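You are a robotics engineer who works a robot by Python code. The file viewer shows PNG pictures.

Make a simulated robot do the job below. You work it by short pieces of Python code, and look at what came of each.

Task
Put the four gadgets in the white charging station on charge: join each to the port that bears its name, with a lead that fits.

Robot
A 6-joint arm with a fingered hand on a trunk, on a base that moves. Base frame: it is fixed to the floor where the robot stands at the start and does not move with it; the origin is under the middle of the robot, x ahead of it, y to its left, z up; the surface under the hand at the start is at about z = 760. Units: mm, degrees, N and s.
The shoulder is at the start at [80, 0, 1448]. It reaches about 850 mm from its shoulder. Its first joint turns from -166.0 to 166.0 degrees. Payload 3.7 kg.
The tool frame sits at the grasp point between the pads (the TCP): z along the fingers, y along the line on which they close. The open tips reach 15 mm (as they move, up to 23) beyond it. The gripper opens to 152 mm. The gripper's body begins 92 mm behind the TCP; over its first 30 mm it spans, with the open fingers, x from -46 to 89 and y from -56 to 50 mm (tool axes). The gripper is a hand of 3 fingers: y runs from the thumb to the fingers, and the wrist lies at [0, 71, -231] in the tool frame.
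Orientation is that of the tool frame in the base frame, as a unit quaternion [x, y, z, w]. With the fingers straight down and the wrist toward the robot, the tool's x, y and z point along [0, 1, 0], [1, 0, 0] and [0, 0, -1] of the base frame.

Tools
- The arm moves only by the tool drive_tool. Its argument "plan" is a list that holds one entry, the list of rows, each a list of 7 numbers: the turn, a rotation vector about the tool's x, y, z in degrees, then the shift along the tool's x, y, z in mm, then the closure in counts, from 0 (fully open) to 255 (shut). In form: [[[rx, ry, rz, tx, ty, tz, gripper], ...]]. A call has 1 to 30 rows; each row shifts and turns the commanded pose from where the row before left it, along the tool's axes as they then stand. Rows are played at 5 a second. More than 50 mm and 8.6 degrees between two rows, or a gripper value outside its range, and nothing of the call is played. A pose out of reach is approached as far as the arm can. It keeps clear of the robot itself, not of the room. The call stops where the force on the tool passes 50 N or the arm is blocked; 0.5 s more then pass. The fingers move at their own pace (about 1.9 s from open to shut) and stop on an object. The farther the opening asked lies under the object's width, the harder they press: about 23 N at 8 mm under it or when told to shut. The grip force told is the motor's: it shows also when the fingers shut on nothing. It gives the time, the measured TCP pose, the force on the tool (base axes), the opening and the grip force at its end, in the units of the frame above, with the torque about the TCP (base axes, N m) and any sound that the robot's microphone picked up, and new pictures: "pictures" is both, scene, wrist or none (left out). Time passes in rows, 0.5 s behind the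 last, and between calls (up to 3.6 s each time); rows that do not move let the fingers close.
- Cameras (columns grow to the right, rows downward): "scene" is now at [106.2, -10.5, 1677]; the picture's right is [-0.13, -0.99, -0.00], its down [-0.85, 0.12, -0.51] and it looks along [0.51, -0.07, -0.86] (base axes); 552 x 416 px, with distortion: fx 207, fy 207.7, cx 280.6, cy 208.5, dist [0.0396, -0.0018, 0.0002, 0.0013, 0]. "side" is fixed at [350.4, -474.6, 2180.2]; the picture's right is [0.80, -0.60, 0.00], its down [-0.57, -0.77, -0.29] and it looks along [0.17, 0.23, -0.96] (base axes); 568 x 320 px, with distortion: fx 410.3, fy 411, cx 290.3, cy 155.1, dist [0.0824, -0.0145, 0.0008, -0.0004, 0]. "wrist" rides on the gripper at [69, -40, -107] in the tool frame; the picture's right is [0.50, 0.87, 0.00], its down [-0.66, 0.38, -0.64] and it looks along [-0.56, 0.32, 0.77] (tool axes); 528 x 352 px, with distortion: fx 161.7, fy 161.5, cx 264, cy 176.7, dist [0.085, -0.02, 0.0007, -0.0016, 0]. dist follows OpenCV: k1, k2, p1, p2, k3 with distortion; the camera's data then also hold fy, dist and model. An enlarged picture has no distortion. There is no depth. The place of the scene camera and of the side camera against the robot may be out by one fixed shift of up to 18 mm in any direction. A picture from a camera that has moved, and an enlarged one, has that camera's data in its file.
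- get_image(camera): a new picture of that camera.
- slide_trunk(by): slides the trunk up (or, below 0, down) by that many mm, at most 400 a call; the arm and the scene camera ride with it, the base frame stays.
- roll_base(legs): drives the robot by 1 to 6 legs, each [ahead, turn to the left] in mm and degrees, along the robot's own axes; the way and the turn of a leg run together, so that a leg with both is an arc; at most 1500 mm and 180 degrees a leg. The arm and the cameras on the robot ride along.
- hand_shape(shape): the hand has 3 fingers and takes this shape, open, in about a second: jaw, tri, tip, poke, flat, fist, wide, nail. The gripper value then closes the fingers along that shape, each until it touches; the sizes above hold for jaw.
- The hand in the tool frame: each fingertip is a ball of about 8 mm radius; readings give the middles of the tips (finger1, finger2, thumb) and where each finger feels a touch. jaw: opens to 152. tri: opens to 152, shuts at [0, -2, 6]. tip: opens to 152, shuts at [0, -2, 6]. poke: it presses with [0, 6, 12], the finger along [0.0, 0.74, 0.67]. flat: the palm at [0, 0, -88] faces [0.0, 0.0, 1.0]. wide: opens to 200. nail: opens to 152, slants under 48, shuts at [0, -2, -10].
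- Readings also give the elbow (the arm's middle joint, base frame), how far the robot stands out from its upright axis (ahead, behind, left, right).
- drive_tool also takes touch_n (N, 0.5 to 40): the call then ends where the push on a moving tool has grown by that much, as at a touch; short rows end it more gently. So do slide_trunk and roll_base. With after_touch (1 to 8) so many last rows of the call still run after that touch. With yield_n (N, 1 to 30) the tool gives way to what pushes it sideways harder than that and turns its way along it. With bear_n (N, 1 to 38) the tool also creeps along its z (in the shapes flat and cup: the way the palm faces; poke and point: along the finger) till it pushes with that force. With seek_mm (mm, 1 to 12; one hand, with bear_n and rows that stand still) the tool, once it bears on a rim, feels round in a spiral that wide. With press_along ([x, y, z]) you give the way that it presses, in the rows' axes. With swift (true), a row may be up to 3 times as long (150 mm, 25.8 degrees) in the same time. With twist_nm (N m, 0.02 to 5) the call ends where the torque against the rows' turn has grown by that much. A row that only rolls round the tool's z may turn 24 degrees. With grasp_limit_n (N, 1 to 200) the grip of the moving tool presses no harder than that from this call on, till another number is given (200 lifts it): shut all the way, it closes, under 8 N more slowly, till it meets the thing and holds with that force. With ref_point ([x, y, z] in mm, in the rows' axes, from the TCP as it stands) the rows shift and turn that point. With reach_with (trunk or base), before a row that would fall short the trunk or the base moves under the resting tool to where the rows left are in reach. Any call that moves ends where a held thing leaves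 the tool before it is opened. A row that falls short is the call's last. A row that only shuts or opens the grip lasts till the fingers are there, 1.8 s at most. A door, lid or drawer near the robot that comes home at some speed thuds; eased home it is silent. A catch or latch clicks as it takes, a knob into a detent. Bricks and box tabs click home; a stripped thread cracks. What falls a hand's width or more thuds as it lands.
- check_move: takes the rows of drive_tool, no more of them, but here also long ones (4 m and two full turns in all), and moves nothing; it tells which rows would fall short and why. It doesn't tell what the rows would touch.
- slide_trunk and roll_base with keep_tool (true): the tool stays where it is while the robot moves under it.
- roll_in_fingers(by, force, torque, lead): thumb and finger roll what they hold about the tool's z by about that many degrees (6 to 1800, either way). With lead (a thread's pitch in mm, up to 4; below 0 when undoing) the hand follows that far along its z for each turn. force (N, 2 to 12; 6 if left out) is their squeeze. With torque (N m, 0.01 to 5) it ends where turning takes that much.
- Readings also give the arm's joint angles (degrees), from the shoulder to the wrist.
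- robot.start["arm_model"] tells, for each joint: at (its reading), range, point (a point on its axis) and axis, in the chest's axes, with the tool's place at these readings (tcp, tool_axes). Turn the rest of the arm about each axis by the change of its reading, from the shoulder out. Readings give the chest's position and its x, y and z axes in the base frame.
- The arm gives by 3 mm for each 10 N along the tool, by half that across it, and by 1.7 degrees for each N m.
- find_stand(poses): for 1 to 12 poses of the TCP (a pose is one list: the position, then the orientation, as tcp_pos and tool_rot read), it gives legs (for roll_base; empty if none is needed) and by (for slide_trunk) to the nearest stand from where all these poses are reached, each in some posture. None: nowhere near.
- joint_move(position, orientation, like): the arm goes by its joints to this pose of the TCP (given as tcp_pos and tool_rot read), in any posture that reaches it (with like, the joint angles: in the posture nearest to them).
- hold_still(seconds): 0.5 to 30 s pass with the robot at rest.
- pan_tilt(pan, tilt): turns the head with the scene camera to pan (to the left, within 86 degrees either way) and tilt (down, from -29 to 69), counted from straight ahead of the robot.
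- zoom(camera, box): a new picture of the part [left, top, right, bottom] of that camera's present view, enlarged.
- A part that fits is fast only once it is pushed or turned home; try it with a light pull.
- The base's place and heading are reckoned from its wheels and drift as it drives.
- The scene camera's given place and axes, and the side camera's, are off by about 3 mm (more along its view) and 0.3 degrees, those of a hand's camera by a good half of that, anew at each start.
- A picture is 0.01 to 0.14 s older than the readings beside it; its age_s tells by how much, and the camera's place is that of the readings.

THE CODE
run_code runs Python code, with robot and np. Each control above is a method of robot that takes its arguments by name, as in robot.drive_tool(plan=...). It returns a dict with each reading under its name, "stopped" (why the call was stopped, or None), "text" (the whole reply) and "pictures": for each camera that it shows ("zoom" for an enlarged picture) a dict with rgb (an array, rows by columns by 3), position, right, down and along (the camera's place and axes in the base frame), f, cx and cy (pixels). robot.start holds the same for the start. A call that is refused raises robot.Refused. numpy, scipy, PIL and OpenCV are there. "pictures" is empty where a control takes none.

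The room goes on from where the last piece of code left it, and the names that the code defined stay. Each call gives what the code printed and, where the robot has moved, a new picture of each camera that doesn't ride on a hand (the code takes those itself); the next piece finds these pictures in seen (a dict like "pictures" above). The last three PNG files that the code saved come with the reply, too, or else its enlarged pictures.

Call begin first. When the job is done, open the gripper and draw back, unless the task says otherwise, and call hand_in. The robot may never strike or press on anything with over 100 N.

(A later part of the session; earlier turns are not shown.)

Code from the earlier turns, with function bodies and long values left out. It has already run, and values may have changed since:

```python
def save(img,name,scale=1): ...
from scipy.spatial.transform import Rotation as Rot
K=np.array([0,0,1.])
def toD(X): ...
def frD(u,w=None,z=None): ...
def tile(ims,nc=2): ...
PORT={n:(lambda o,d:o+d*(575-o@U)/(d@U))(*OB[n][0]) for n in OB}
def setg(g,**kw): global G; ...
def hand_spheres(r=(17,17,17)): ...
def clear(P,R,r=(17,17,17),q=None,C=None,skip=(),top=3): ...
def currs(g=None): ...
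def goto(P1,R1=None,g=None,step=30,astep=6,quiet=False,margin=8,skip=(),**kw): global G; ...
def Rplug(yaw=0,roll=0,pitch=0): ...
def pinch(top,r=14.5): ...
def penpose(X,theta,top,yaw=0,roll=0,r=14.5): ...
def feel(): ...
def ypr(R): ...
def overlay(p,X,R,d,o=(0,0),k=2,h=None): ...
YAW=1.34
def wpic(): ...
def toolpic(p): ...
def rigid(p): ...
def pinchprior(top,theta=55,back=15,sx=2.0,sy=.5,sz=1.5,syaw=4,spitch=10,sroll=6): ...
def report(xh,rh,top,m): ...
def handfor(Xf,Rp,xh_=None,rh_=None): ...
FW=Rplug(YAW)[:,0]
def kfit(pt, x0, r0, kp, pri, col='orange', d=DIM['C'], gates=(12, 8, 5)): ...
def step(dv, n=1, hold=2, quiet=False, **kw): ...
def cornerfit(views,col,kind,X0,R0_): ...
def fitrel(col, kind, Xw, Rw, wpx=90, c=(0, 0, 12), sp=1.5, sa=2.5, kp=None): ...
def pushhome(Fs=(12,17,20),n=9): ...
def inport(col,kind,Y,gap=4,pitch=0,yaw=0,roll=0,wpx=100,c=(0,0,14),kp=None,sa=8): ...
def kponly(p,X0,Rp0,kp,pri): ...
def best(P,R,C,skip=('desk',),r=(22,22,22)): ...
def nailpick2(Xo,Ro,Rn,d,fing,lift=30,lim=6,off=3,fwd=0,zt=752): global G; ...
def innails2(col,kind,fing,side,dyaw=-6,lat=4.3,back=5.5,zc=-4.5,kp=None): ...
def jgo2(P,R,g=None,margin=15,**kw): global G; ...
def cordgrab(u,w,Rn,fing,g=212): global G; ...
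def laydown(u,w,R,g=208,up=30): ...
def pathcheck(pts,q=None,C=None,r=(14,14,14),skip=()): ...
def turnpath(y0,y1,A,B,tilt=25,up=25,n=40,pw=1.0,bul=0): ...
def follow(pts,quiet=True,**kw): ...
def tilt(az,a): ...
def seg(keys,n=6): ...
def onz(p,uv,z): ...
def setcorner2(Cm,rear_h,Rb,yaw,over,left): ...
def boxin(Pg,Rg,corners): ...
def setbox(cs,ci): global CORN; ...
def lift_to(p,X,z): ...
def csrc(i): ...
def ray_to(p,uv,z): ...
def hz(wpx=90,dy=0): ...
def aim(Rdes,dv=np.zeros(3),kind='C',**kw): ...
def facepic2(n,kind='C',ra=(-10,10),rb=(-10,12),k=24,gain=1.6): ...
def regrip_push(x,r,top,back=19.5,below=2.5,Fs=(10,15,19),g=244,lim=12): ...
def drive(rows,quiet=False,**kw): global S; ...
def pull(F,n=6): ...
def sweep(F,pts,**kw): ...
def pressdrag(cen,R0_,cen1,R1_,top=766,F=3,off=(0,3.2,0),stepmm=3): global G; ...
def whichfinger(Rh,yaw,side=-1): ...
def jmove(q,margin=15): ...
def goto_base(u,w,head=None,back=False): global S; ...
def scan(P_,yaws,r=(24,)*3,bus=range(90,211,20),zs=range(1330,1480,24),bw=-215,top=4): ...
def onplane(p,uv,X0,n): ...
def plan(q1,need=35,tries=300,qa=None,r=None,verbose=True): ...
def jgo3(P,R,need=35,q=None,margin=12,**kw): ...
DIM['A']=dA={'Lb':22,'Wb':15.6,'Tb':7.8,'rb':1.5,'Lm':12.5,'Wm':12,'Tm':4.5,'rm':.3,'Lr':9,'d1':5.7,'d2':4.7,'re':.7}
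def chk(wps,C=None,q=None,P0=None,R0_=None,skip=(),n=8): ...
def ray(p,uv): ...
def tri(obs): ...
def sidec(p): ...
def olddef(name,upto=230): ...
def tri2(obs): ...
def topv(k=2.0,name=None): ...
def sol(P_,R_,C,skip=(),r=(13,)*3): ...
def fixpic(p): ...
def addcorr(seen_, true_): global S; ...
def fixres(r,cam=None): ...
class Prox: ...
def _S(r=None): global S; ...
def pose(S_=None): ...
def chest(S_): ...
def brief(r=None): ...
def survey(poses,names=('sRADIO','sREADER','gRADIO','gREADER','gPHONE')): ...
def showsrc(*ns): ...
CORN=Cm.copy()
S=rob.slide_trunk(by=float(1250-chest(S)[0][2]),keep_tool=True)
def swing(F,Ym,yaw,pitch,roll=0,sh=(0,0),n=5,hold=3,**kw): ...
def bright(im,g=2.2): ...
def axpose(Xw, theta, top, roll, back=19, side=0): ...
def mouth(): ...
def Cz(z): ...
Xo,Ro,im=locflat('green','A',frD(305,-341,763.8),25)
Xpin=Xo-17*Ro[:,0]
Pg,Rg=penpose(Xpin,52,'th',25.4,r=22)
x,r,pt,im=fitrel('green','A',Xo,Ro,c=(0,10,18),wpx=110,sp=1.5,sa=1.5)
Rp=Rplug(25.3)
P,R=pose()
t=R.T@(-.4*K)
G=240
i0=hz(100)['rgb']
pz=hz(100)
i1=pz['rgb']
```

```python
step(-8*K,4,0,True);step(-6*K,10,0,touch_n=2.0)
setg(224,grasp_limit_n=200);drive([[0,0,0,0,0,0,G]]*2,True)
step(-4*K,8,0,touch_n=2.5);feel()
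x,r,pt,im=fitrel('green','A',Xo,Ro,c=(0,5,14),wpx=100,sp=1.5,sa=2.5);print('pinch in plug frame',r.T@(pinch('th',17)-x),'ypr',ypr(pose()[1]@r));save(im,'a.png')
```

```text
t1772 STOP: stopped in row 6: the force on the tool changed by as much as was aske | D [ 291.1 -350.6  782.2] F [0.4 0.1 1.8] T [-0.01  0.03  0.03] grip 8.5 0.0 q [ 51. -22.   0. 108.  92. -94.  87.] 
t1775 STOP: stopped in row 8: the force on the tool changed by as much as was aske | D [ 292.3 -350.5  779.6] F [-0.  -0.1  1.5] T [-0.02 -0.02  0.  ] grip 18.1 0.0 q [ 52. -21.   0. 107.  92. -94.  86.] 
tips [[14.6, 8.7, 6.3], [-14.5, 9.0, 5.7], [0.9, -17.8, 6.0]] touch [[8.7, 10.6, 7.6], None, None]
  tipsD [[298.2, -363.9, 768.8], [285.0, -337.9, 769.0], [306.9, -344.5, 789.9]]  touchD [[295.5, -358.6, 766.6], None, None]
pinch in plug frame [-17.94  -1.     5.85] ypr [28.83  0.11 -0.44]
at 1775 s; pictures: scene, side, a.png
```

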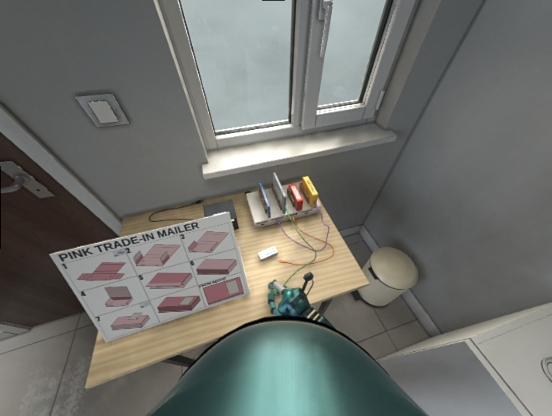

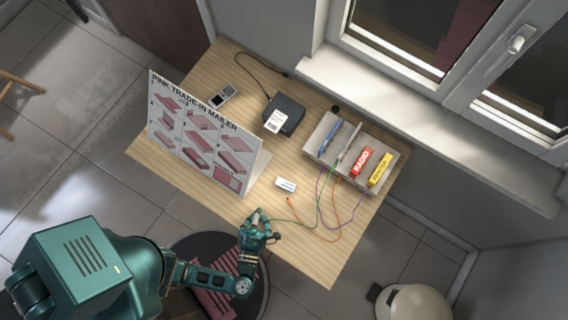

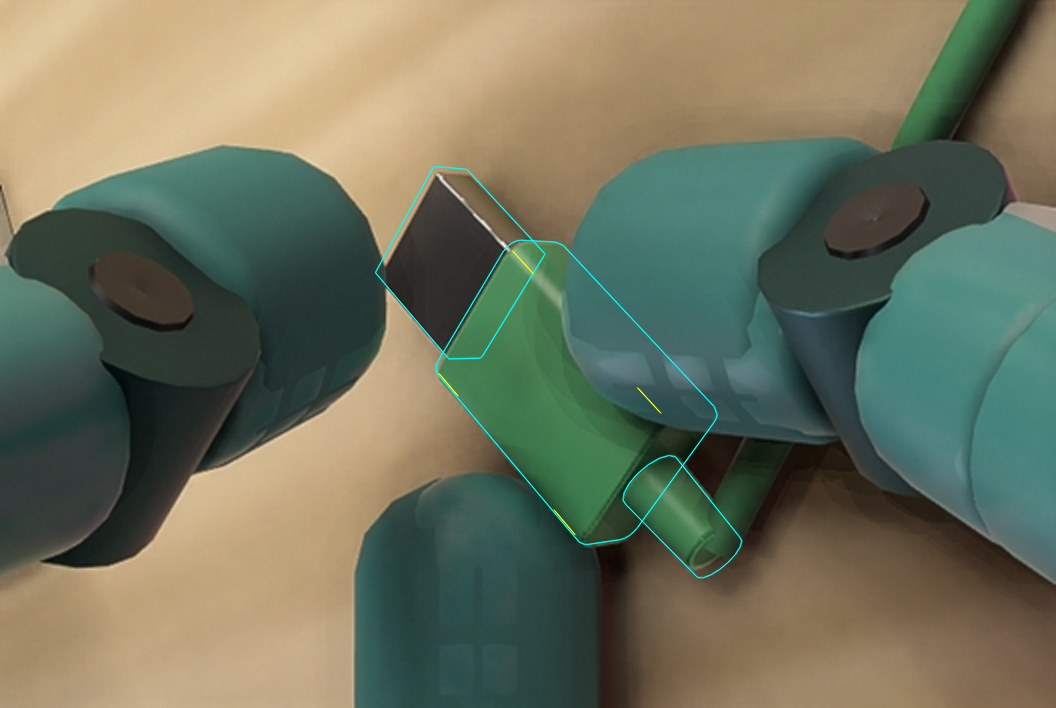

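```python
P,R=pose();t=R.T@(-.45*K)
G=255
drive([[0,0,0,*map(float,t),G]]*3+[[0,0,0,0,0,0,G]]*6,grasp_limit_n=10);feel()
i0=hz(100)['rgb']
step(12*K,6,2);feel()
pz=hz(100);i1=pz['rgb']
save(tile([i0,i1]),'a.png',1.4)
```

```text
t1778  | D [ 292.2 -350.8  779.3] F [0.2 0.  2.8] T [ 0.02  0.02 -0.02] grip 1.6 9.8 q [ 52. -21.   0. 107.  92. -94.  86.] mean F [0.1 0.1 3.3]
tips [[12.0, 6.8, 4.4], [-11.0, 7.7, 6.4], [0.8, 1.2, 4.3]] touch [[8.4, 9.3, 9.3], [-7.9, 8.0, 9.3], None]
  tipsD [[296.7, -361.9, 771.2], [287.7, -340.8, 769.3], [294.9, -350.4, 775.7]]  touchD [[297.2, -357.7, 766.2], [290.9, -342.6, 767.3], None]
t1780  | D [ 290.8 -349.   790.9] F [-0.   0.4  0.2] T [ 0.01 -0.   -0.01] grip 1.3 10.2 q [ 52. -22.   0. 110.  92. -94.  88.] mean F [0.4 0.4 0. ]
tips [[12.0, 6.8, 4.4], [-11.5, 5.4, 5.2], [0.8, 1.2, 4.3]] touch [[7.4, 8.3, 9.6], [-6.8, 7.2, 9.8], None]
  tipsD [[295.3, -360.1, 782.8], [286.5, -338.3, 783.5], [293.5, -348.6, 787.3]]  touchD [[296.2, -354.6, 778.4], [290.8, -341.5, 779.2], None]
at 1780 s; pictures: scene, side, a.png
```

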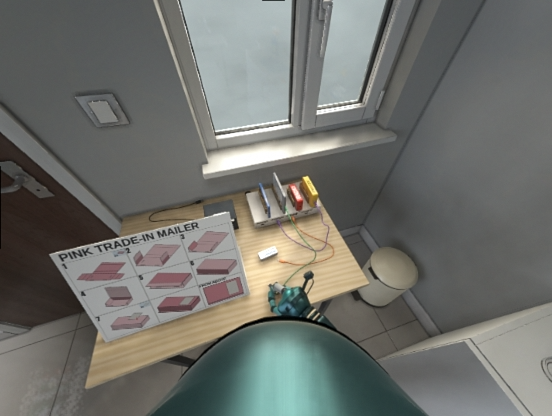

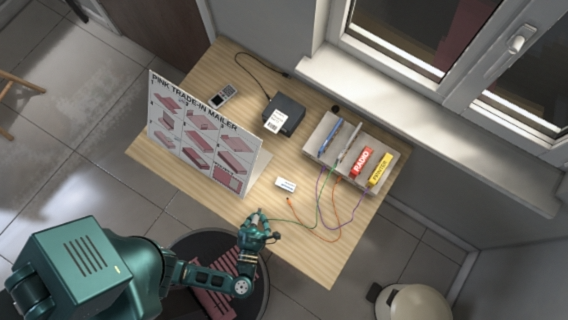

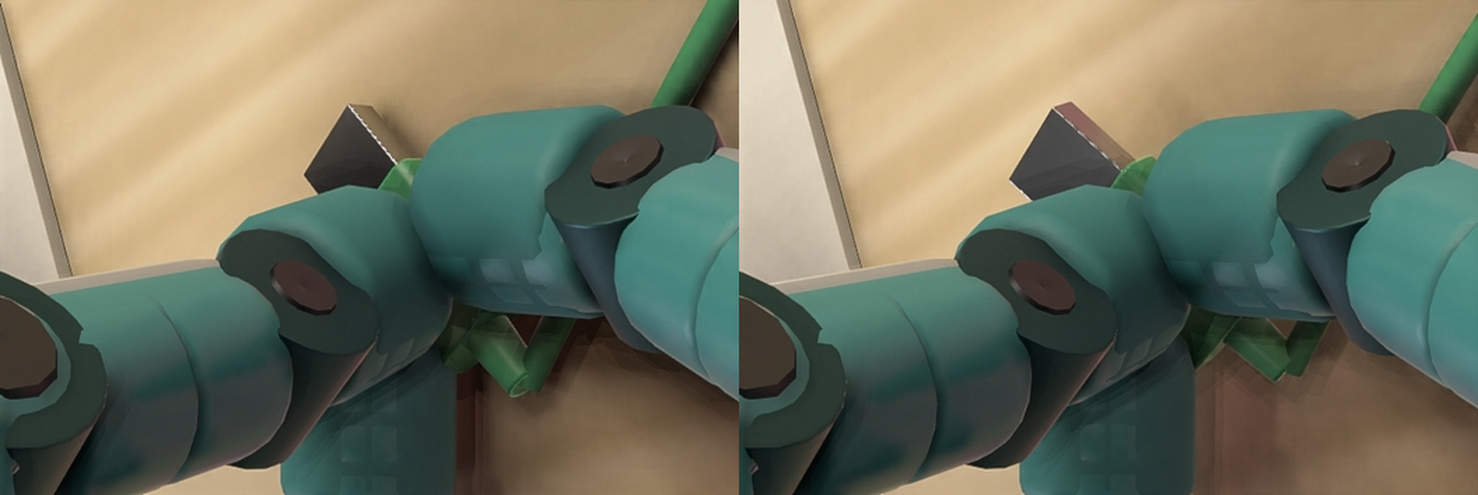

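```python
step(16*K,4,0,True)
P,R=pose()
Xt=CORN+Rplug(50)@np.array([0.5,0,0]);Xt[2]=797
Pg,Rg=penpose(Xt,52,'th',46,r=13.5)
chk([(Pg,Rg)])
goto(Pg,Rg,step=7,astep=2,margin=0,skip=('ear',))
feel();pz=hz(110);save(pz['rgb'],'a.png',2);save(wpic()['rgb'],'b.png',2);topv(2,'c.png')
```

```text
[ 425. -400.  806.] [ 32  11   0  80  92 -94  91] m 21 jump 6 (11.4, 'ear', 'f2')
t1786  | D [ 425.2 -400.2  805.2] F [ 0.7 -0.2 -0.6] T [-0.    0.02 -0.01] grip 1.3 10.3 q [ 31.  11.   0.  80.  92. -94.  91.] 
tips [[12.0, 6.8, 4.4], [-11.5, 5.4, 5.2], [0.8, 1.2, 4.3]] touch [[7.3, 6.9, 9.9], [-6.7, 6.8, 10.0], None]
  tipsD [[433.3, -409.0, 797.1], [417.4, -391.7, 797.8], [427.6, -398.9, 801.6]]  touchD [[432.9, -402.7, 793.6], [422.9, -392.9, 793.7], None]
at 1786 s; pictures: scene, side, a.png, b.png, c.png
```

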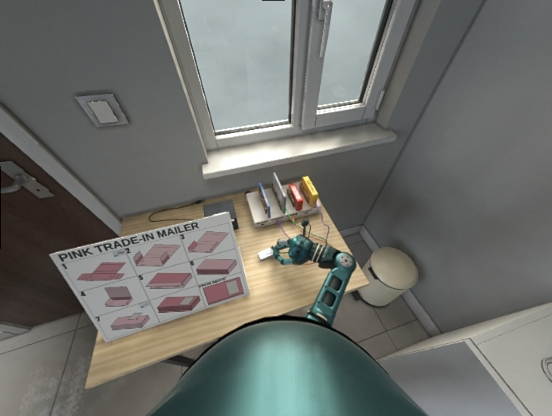

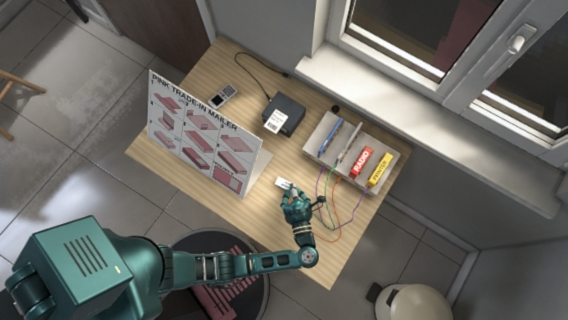

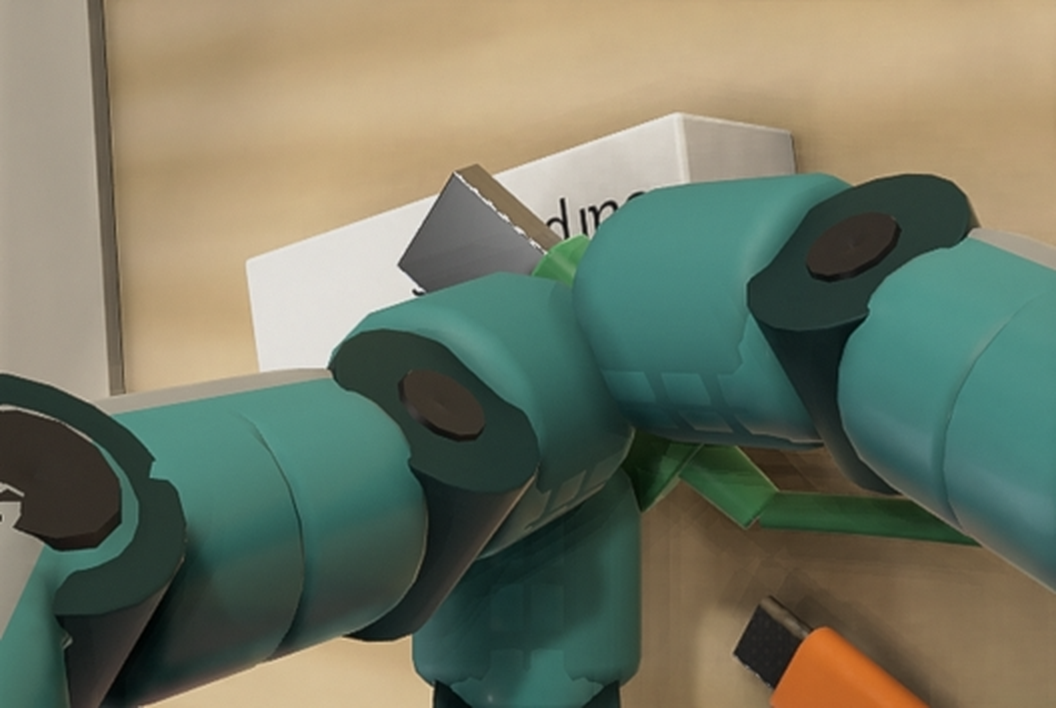

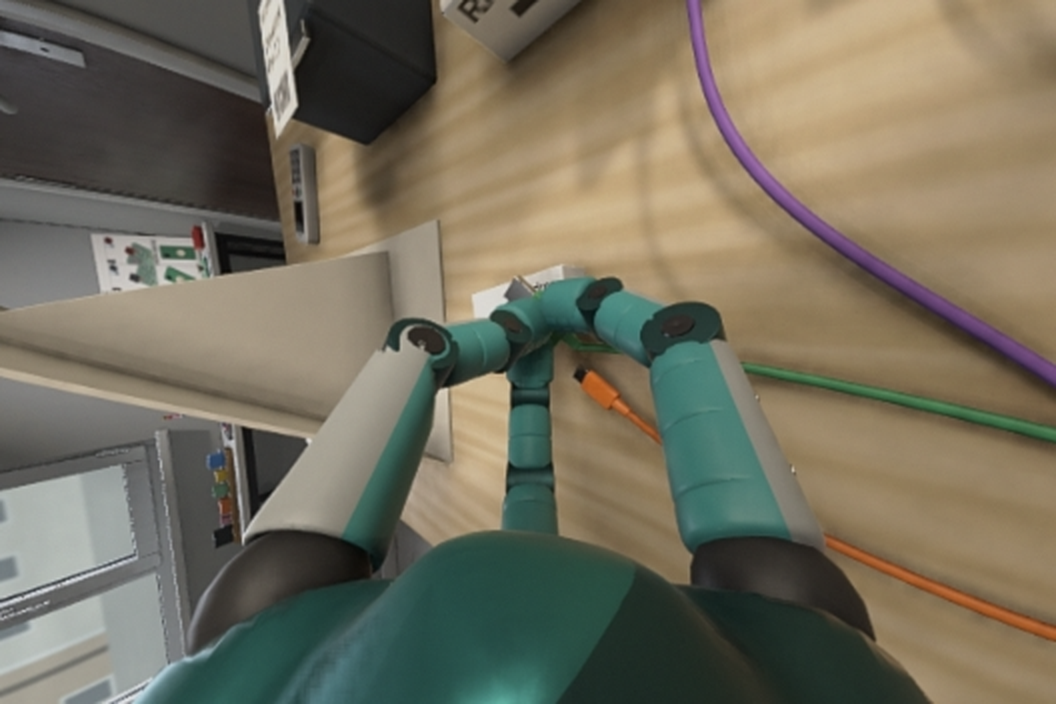

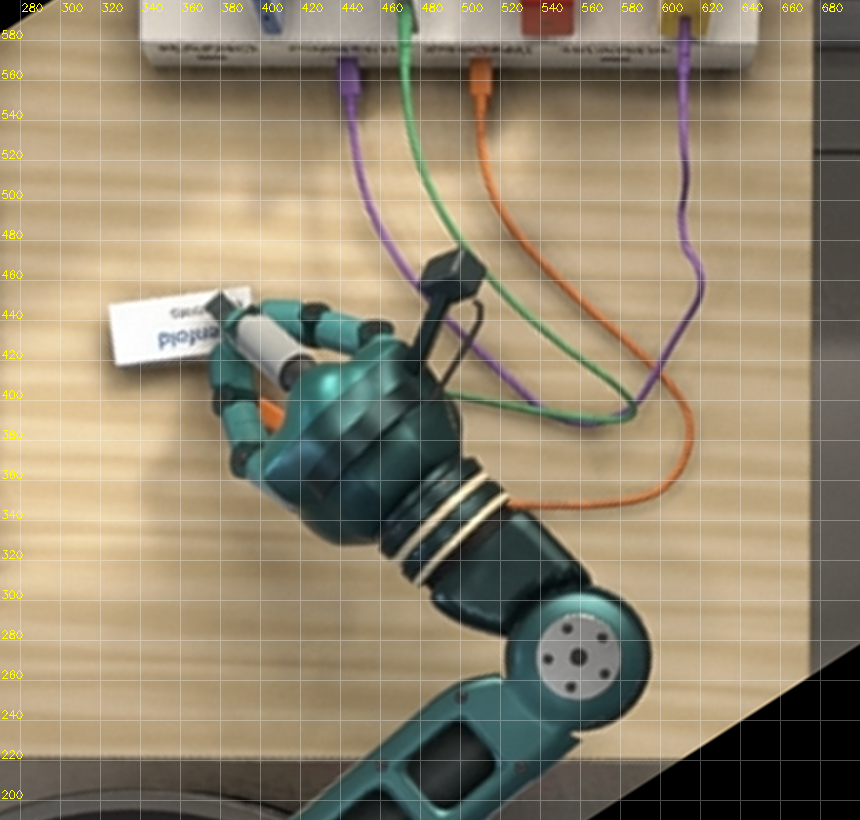

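```python
pt=toolpic(pz);P,R=pose()
r0=R.T@Rplug(49,0,8);x0=np.array([0,7.5,11.5])+17*r0[:,0]
pri=lambda X,R_:np.r_[((X-17*R_[:,0])-np.array([0,7.5,11.5]))/np.array([.7,2,2]),np.degrees(Rot.from_matrix(r0.T@R_).as_rotvec())/np.array([5,10,5])]
kp=[((12,-6,2.25),(455,172)),((12,6,2.25),(398,265)),((12,-6,-2.25),(478,165)),((-31.5,0,0),(762,508)),((0,-6,2.25),(547,253))]
xa,ra=kponly(pt,x0,r0,kp,pri)
save(overlay(pt,xa,ra,dA),'a.png')
Xw=P+R@xa;Rw=R@ra;print(toD(Xw),ypr(Rw),'rear',toD(Xw-22.5*Rw[:,0]),'corner in plug frame',Rw.T@(CORN-Xw))
pr=rigid(pz)
for nm,uv,z in (('C top',(678,114),779),('C bot',(791,131),760),('B top',(247,262),779)): print(nm,toD(onz(pr,(np.array(uv)+.5)/2-.5,z)).round(1))
```

```text
cost 11.7 [-1. -4.  1.  4.  2.  1.  3.  4. -5. -6.]
[ 436.74 -385.6   790.74] [49.15 12.72  0.74] rear [ 422.38 -402.2   785.79] corner in plug frame [-20.5   -0.26  -7.41]
C top [ 453.9 -395.1  779. ]
C bot [ 454.  -395.5  760. ]
B top [ 442.7 -327.1  779. ]
at 1786 s; pictures: a.png
```

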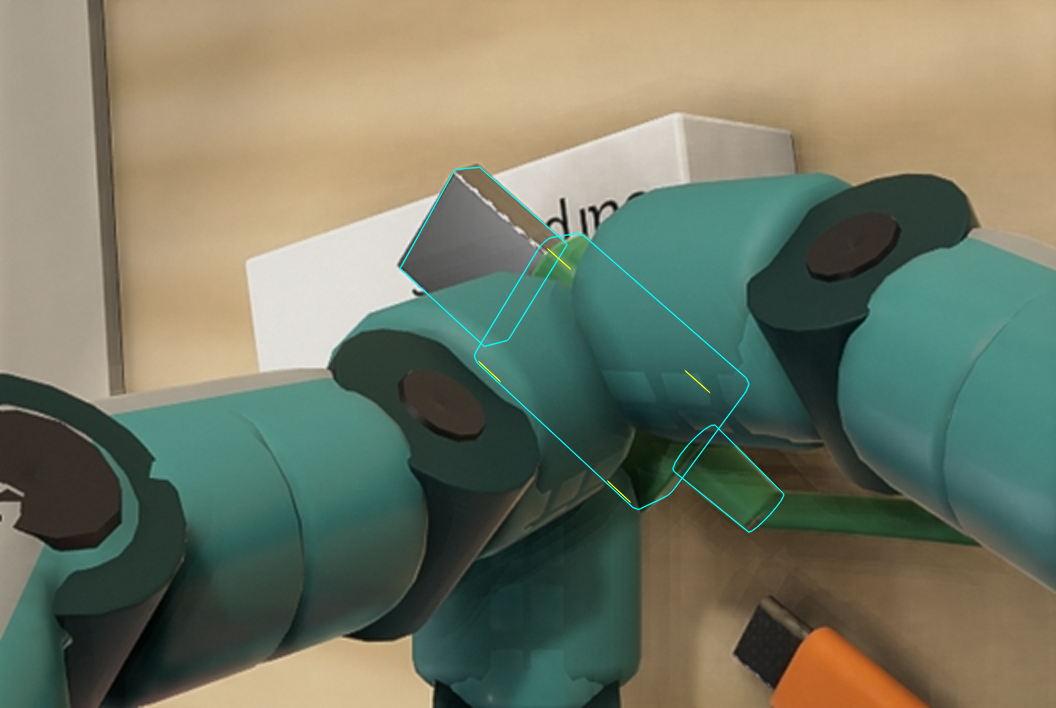

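```python
Rp=Rplug(49)
step(Rp@np.array([-.5,.7,0]),1,1,True)
step(-11*K,16,0,touch_n=1.3);feel()
i0=hz(110)['rgb']
setg(232,grasp_limit_n=200);drive([[0,0,0,0,0,0,G]]*4,True);feel()
i1=hz(110)['rgb']
save(tile([i0,i1]),'a.png',1.4)
```

```text
t1788 STOP: stopped in row 7: the force on the tool changed by as much as was aske | D [ 424.7 -399.4  801.3] F [-0.2  0.2  0.1] T [0.02 0.02 0.  ] grip 1.2 10.6 q [ 31.  11.   0.  80.  92. -94.  91.] 
tips [[11.2, 7.2, 4.7], [-11.5, 5.4, 5.2], [0.8, 1.2, 4.3]] touch None
  tipsD [[432.1, -407.7, 792.7], [416.9, -390.8, 793.9], [427.1, -398.0, 797.7]]  touchD []
tips [[13.2, 7.3, 5.6], [-13.3, 7.1, 5.8], [0.2, -15.8, 5.8]] touch None
  tipsD [[434.1, -408.6, 792.0], [415.3, -389.9, 792.1], [434.9, -389.1, 810.0]]  touchD []
at 1790 s; pictures: scene, side, a.png
```

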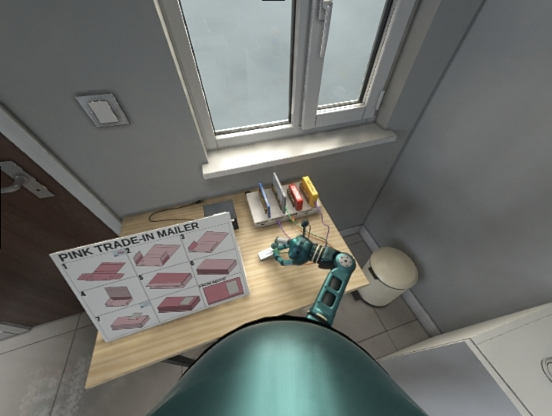

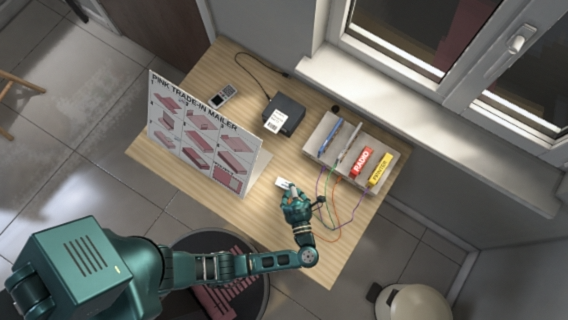

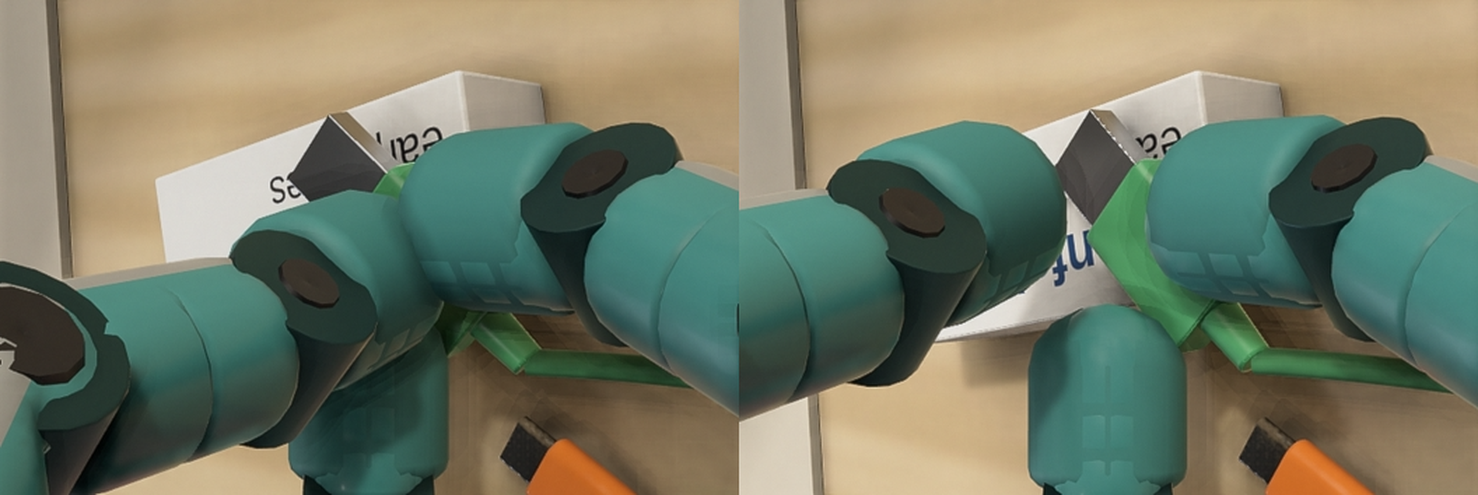

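```python
setg(208);drive([[0,0,0,0,0,0,G]]*3,True)
za=rigid(hz(110))
Xc,Rc,off,im=cornerfit([za],'green','A',frD(437,-386,782.8),Rplug(47))
save(overlay(za,Xc,Rc,dA),'a.png');feel()
```

```text
fit D [ 438.1 -384.9  782.8] ypr [43.9  1.   1. ] n [146] cost 3.8 sd [0.54 0.67 1.32 3.75 3.38 1.82] {} off mm [[0.0, -0.0]]
corner in plug frame (from rear): [ 2.69 -1.51 -3.47]
tips [[20.2, 9.9, 6.6], [-19.7, 11.0, 6.4], [-0.4, -21.1, 5.9]] touch None
  tipsD [[438.5, -414.0, 789.2], [409.3, -386.8, 788.5], [436.8, -386.3, 814.0]]  touchD []
at 1792 s; pictures: scene, side, a.png
```

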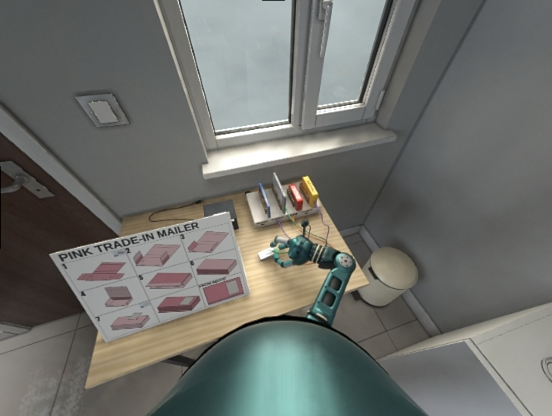

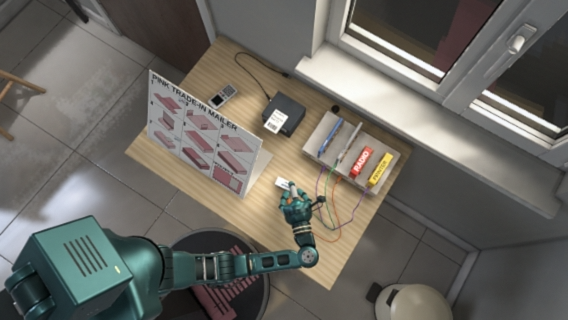

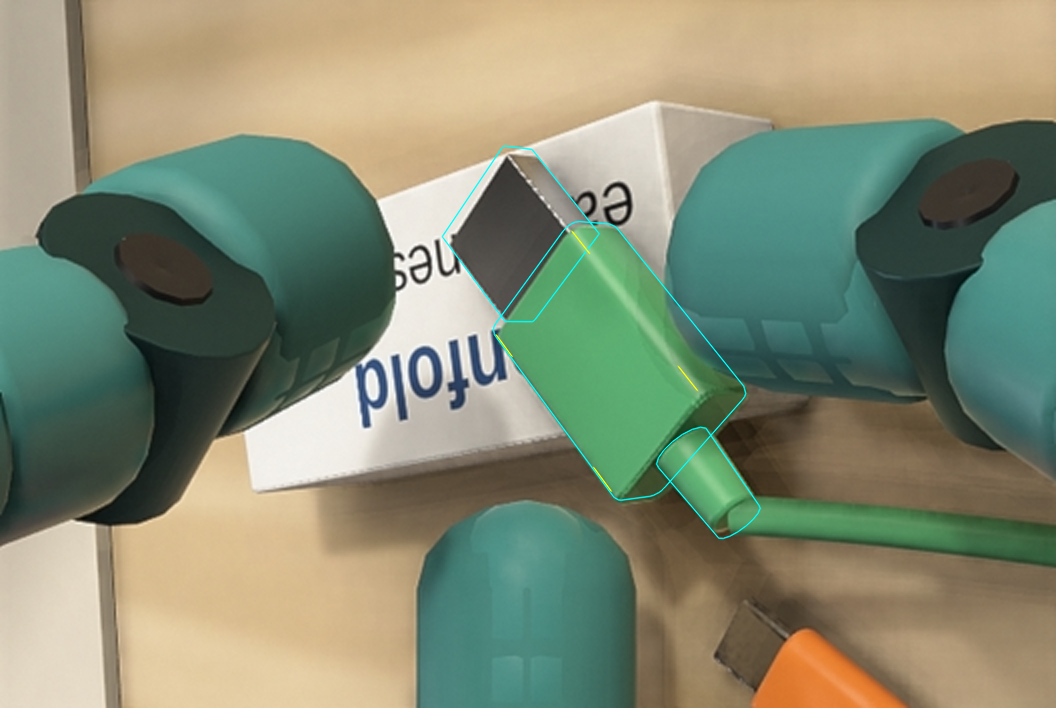

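```python
dA['Lm']=11.6
Rp=Rplug(44)
Xpin=Xc-19.2*Rp[:,0];Xpin[2]=779.2
Pg,Rg=penpose(Xpin,60,'th',44,r=14.8)
goto(Pg+4*K,Rg,step=3,astep=3,margin=-5,skip=('ear',),touch_n=2.5,quiet=True)
goto(Pg,Rg,step=1.5,margin=-5,skip=('ear',),touch_n=2.5)
x,r,pt,im=fitrel('green','A',Xc,Rc,wpx=100);print('pinch in plug frame',r.T@(pinch('th',14.8)-x),'ypr',ypr(pose()[1]@r));save(im,'a.png');feel()
```

```text
t1794  | D [ 424.7 -399.   787.7] F [-0.6  0.4 -0.5] T [ 0.01 -0.01  0.03] grip 29.0 0.0 q [ 33.  12.   0.  68.  99. -96.  80.] 
pinch in plug frame [-18.4   -2.44  -5.59] ypr [44.63 -0.    0.61]
tips [[20.2, 9.9, 6.6], [-19.7, 11.0, 6.4], [-0.4, -21.1, 5.9]] touch None
  tipsD [[439.3, -413.1, 775.9], [411.1, -384.9, 774.9], [435.6, -387.8, 803.0]]  touchD []
at 1794 s; pictures: scene, side, a.png
```

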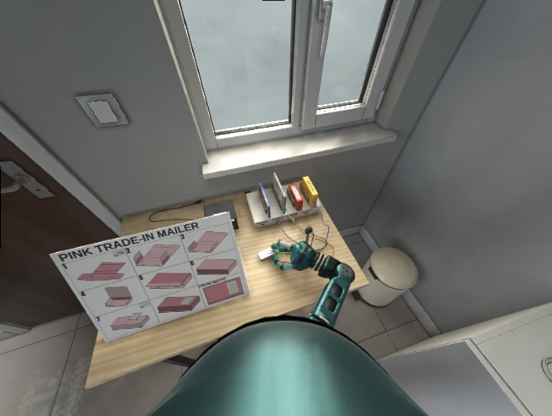

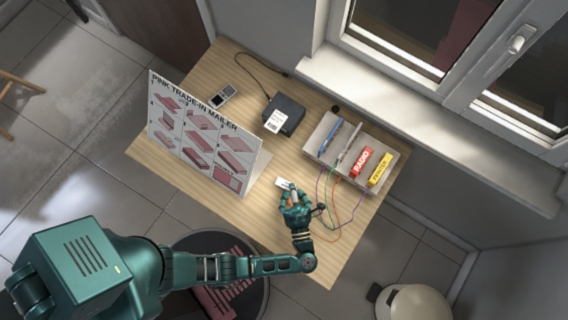

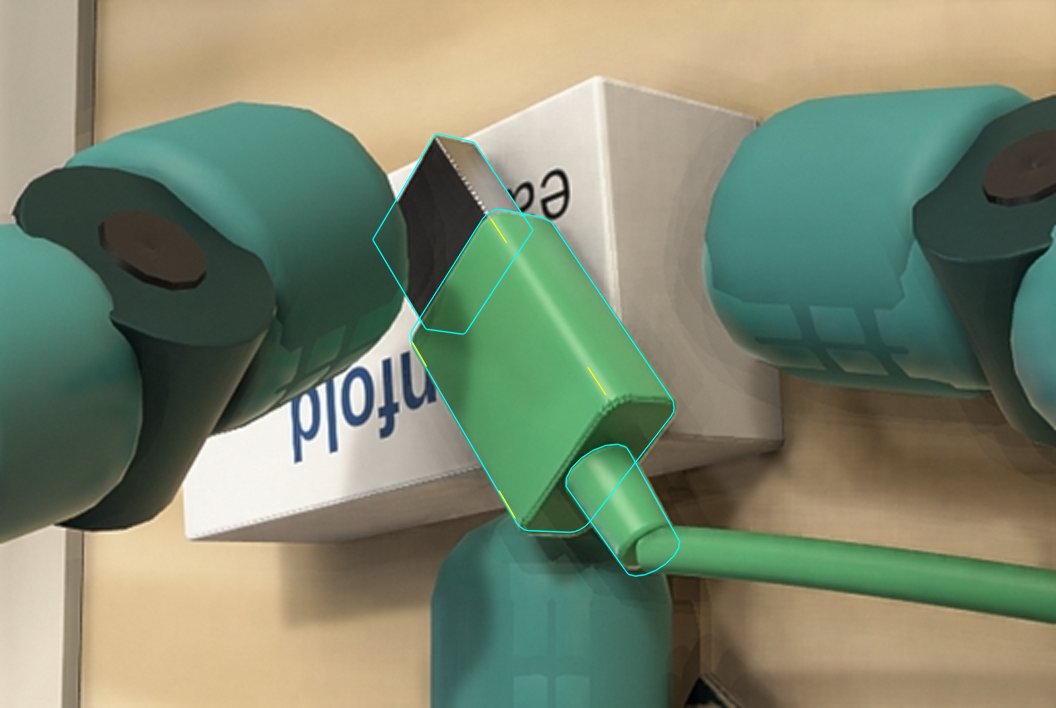

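```python
step(Rp@np.array([-.9,2.0,1.6]),2,2,True)
setg(255,grasp_limit_n=8);drive([[0,0,0,0,0,0,G]]*5);feel()
i1=hz(100)
step(10*K+Rp@np.array([-2,0,0]),4,2);feel()
drive([[0,0,0,0,0,0,G]]*5,grasp_limit_n=11);feel()
P,R=pose();goto(P+[0,0,25],R,step=6,margin=0,quiet=True)
pz=hz(100);pt=toolpic(pz)
save(i1['rgb'],'a.png',2);save(pz['rgb'],'b.png',2)
```

```text
t1798  | D [ 423.2 -399.5  787.7] F [ 0.4 -0.5 -0.2] T [0.   0.01 0.03] grip 9.2 7.4 q [ 33.  11.   0.  68.  99. -96.  80.] mean F [-0.1  0.   0.6]
tips [[12.2, 7.6, 5.8], [-11.7, 7.8, 7.4], [0.2, -11.2, 4.8]] touch [[8.2, 4.2, 4.9], [-7.3, 4.3, 5.4], [-0.3, -5.4, 8.3]]
  tipsD [[432.6, -407.5, 778.3], [416.9, -389.4, 777.2], [430.3, -392.9, 795.0]]  touchD [[430.5, -403.9, 781.7], [420.0, -392.6, 781.2], [430.1, -392.4, 788.3]]
t1799  | D [ 422.1 -399.4  799.5] F [ 0.1 -0.4 -0.2] T [ 0.02  0.02 -0.01] grip 9.2 7.4 q [ 34.  11.   0.  72. 100. -96.  83.] mean F [-0.3  0.2 -0. ]
tips [[12.2, 7.6, 5.8], [-11.7, 7.8, 7.4], [0.2, -11.2, 4.8]] touch [[7.3, 4.3, 5.0], [-6.1, 3.6, 4.2], [-1.2, -4.5, 8.1]]
  tipsD [[431.5, -407.4, 790.1], [415.8, -389.3, 789.0], [429.2, -392.8, 806.8]]  touchD [[428.7, -403.2, 793.3], [419.2, -393.8, 794.3], [427.9, -392.1, 799.4]]
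t1800  | D [ 422.1 -399.4  799.5] F [-0.5 -1.  -0.4] T [-0.02  0.01  0.  ] grip 9.3 10.9 q [ 34.  11.   0.  72. 100. -96.  83.] mean F [-0.1  0.   0. ]
tips [[12.3, 7.4, 5.9], [-9.9, 6.9, 5.7], [0.1, -9.8, 5.8]] touch [[7.5, 2.8, 5.1], [-6.6, 3.7, 5.5], [0.3, -5.1, 6.4]]
  tipsD [[431.7, -407.3, 790.2], [416.3, -391.3, 790.6], [429.3, -392.6, 805.1]]  touchD [[429.5, -402.8, 794.6], [419.6, -392.7, 793.5], [428.1, -394.0, 800.7]]
at 1802 s; pictures: scene, side, a.png, b.png
```

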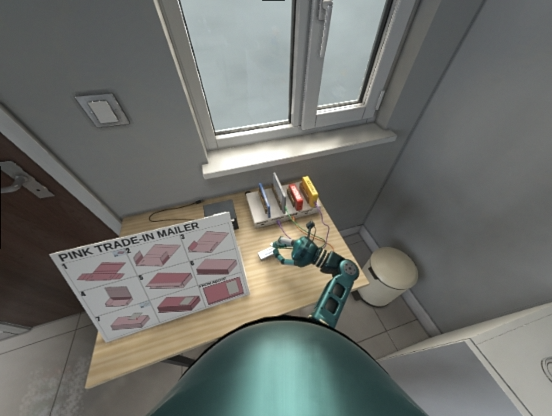

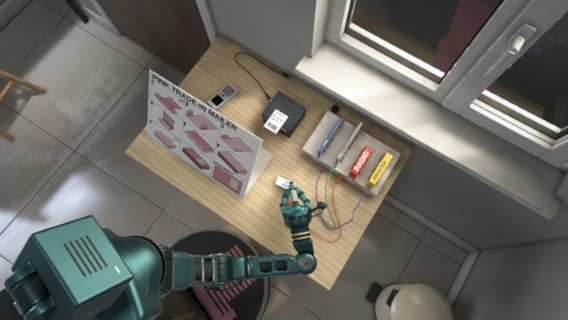

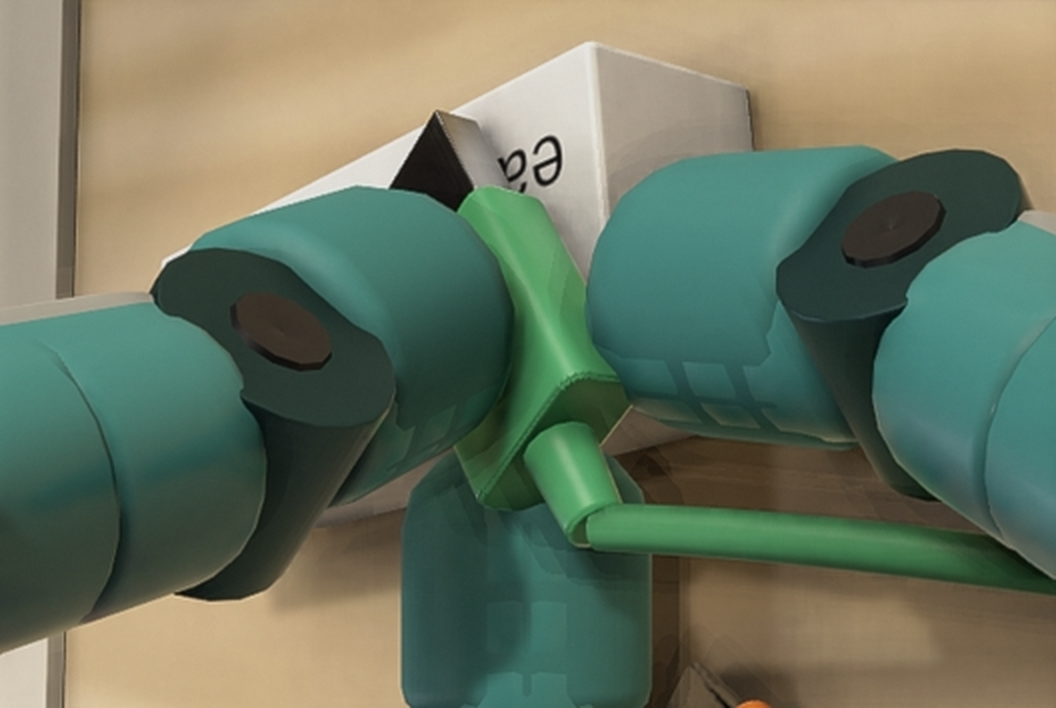

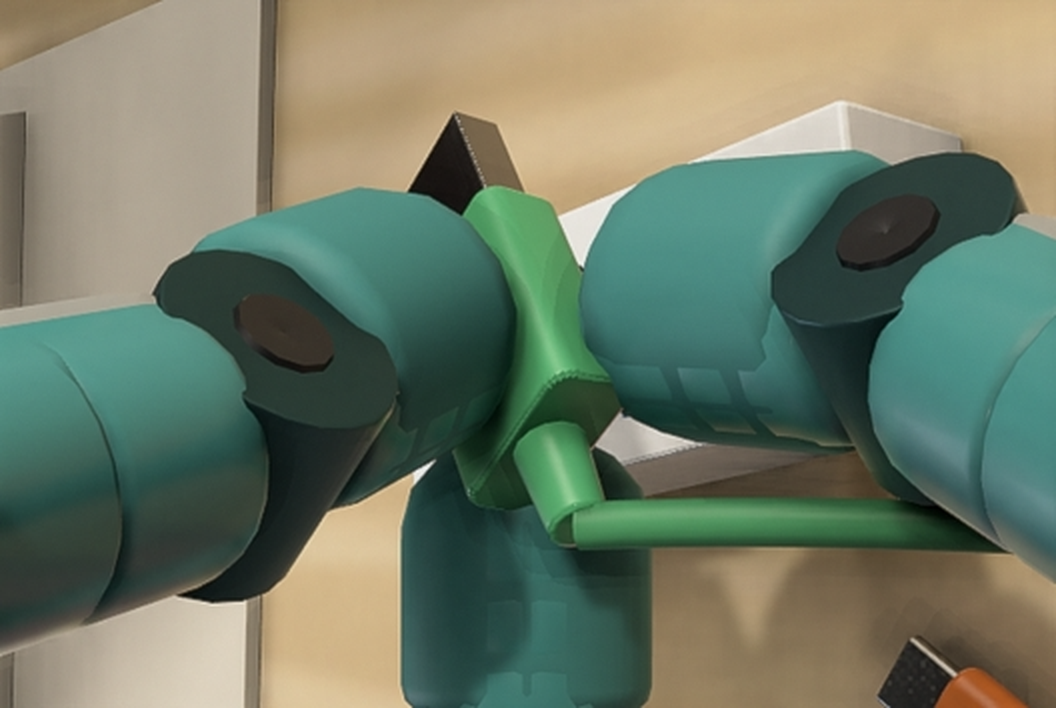

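```python
x0,r0,pri,m=pinchprior('th',66,18.5,syaw=4,sz=4)
kp=[((11.6,-6,2.25),np.array([456,113])/2),((11.6,-6,-2.25),np.array([497,125])/2),((-31.5,0,0),np.array([577,522])/2)]
xh,rh=kfit(pt,x0,r0,kp,pri,'green',dA)
report(xh,rh,'th',m);print(xh);save(overlay(pt,xh,rh,dA),'a.png')
Ya=PORT['sREADER']+frD(1,1,-1)
RH=Rplug(YAW)
for back in (40,12,6,0):
    P1,R1=handfor(Ya-back*FW,RH);print(back,sol(P1,R1,chest(S)),clear(P1,R1,currs())[:3])
P1,R1=handfor(Ya-12*FW,RH);H=hand_spheres(currs());X=toD(P1+H[:,:3]@R1.T)
for i in (0,4,9,14,15,16,20,25,30,31,32,36,41,46,47,48,49,50,51,52,53,54): print(i,int(H[i,4]),X[i].round(),H[i,3])
topv(2,'c.png')
```

```text
in hand: theta 72.8 yaw -0.2 roll -3.0 pinch in plug frame [-18.03  -0.28  -8.28] top tip [-13.03  -0.01   7.95]
[ 0.55 -6.06 20.59]
40 m25 q5 132 q6 -75 q7 43 c-32desk [(-32.5, 'desk', 'wrist'), (38.5, 'station', 'th'), (46.4, 'o1', 'f2')]
12 none [(-32.5, 'desk', 'wrist'), (10.6, 'station', 'th'), (25.0, 'radio', 'th')]
6 none [(-32.5, 'desk', 'wrist'), (4.6, 'station', 'th'), (21.2, 'radio', 'th')]
0 none [(-32.5, 'desk', 'wrist'), (-1.4, 'station', 'th'), (17.7, 'radio', 'th')]
0 0 [ 445. -610.  785.] 12.0
4 0 [ 494. -616.  765.] 11.5
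9 0 [ 523. -595.  769.] 10.0
14 0 [ 542. -585.  770.] 8.0
15 3 [ 432. -608.  792.] 18.0
16 1 [ 443. -541.  789.] 12.0
20 1 [ 493. -533.  770.] 11.5
25 1 [ 522. -553.  773.] 10.0
30 1 [ 541. -562.  772.] 8.0
31 3 [ 430. -545.  795.] 18.0
32 2 [ 462. -578.  844.] 12.0
36 2 [ 514. -576.  833.] 11.5
41 2 [ 532. -574.  803.] 10.0
46 2 [ 546. -573.  787.] 8.0
47 3 [ 447. -579.  845.] 18.0
48 3 [ 423. -578.  815.] 38.0
49 3 [ 386. -579.  813.] 38.0
50 4 [ 341. -579.  798.] 40.0
51 4 [ 296. -579.  779.] 52.0
52 5 [ 443. -653.  850.] 19.0
53 5 [ 429. -634.  844.] 14.0
54 5 [ 421. -614.  835.] 14.0
at 1802 s; pictures: a.png, c.png
```

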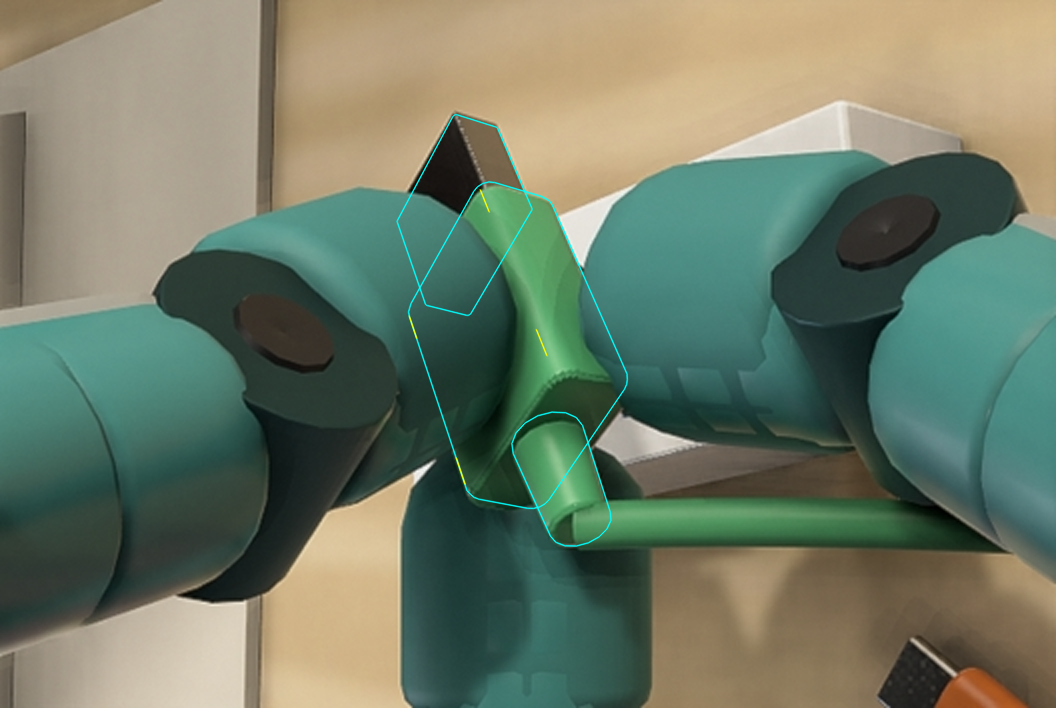

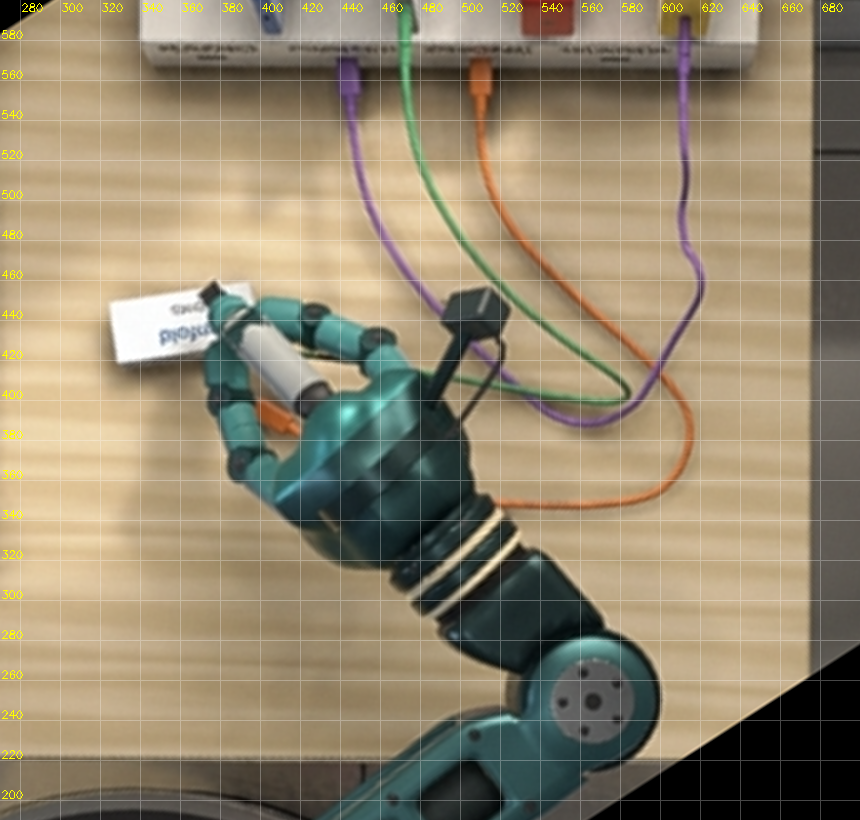

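```python
P,R=pose();Xw=P+R@xh;Rw=R@rh;print(ypr(Rw),'rear',toD(Xw-22.5*Rw[:,0]))
re=Xw-22.5*Rw[:,0];dv=CORN-3.5*Rplug(44)[:,0]+.5*Rplug(44)[:,1]-re;dv[2]=0;print(toD(dv))
step(dv-22*K,5,0,True)
P,R=pose();step((788.5-P[2])*K,14,1,touch_n=3.0,grasp_limit_n=5);feel()
i0=hz(100)['rgb']
setg(228,grasp_limit_n=200);drive([[0,0,0,0,0,0,G]]*3,True);i1=hz(100)['rgb']
setg(208);drive([[0,0,0,0,0,0,G]]*3,True)
za=rigid(hz(110))
Xc,Rc,off,im=cornerfit([za],'green','A',frD(437,-386,782.8),Rplug(44))
save(tile([i0,i1]),'b.png',1.3);save(overlay(za,Xc,Rc,dA),'a.png');feel()
```

```text
[ 43.67 -12.74  -3.33] rear [ 419.34 -402.85  822.54]
[2.65 1.19 0.  ]
t1805 STOP: stopped in row 8: the force on the tool changed by as much as was aske | D [ 423.6 -399.3  796.8] F [-0.  -0.4  0.7] T [ 0.02 -0.03 -0.02] grip 8.9 4.8 q [ 33.  11.   0.  71. 100. -95.  82.] 
tips [[12.5, 6.8, 6.2], [-9.9, 6.9, 5.7], [-0.5, -11.7, 6.5]] touch [[7.3, 2.8, 4.3], [-7.5, 3.5, 7.7], [0.1, -5.3, 8.1]]
  tipsD [[433.8, -406.9, 787.9], [417.9, -391.1, 787.9], [431.5, -390.9, 803.7]]  touchD [[430.4, -402.9, 792.3], [422.0, -390.5, 789.9], [430.7, -392.6, 797.4]]
fit D [ 440.6 -384.6  782.9] ypr [31.3 -0.7  0.9] n [174] cost 2.4 sd [0.33 0.73 0.84 2.28 1.74 1.38] {} off mm [[-0.0, 0.0]]
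corner in plug frame (from rear): [ 1.3  -4.64 -4.13]
tips [[18.1, 11.1, 5.8], [-19.3, 10.8, 5.9], [-0.4, -21.4, 5.9]] touch None
  tipsD [[436.0, -412.7, 784.2], [410.2, -385.6, 784.2], [434.8, -387.9, 812.2]]  touchD []
at 1808 s; pictures: scene, side, b.png, a.png
```

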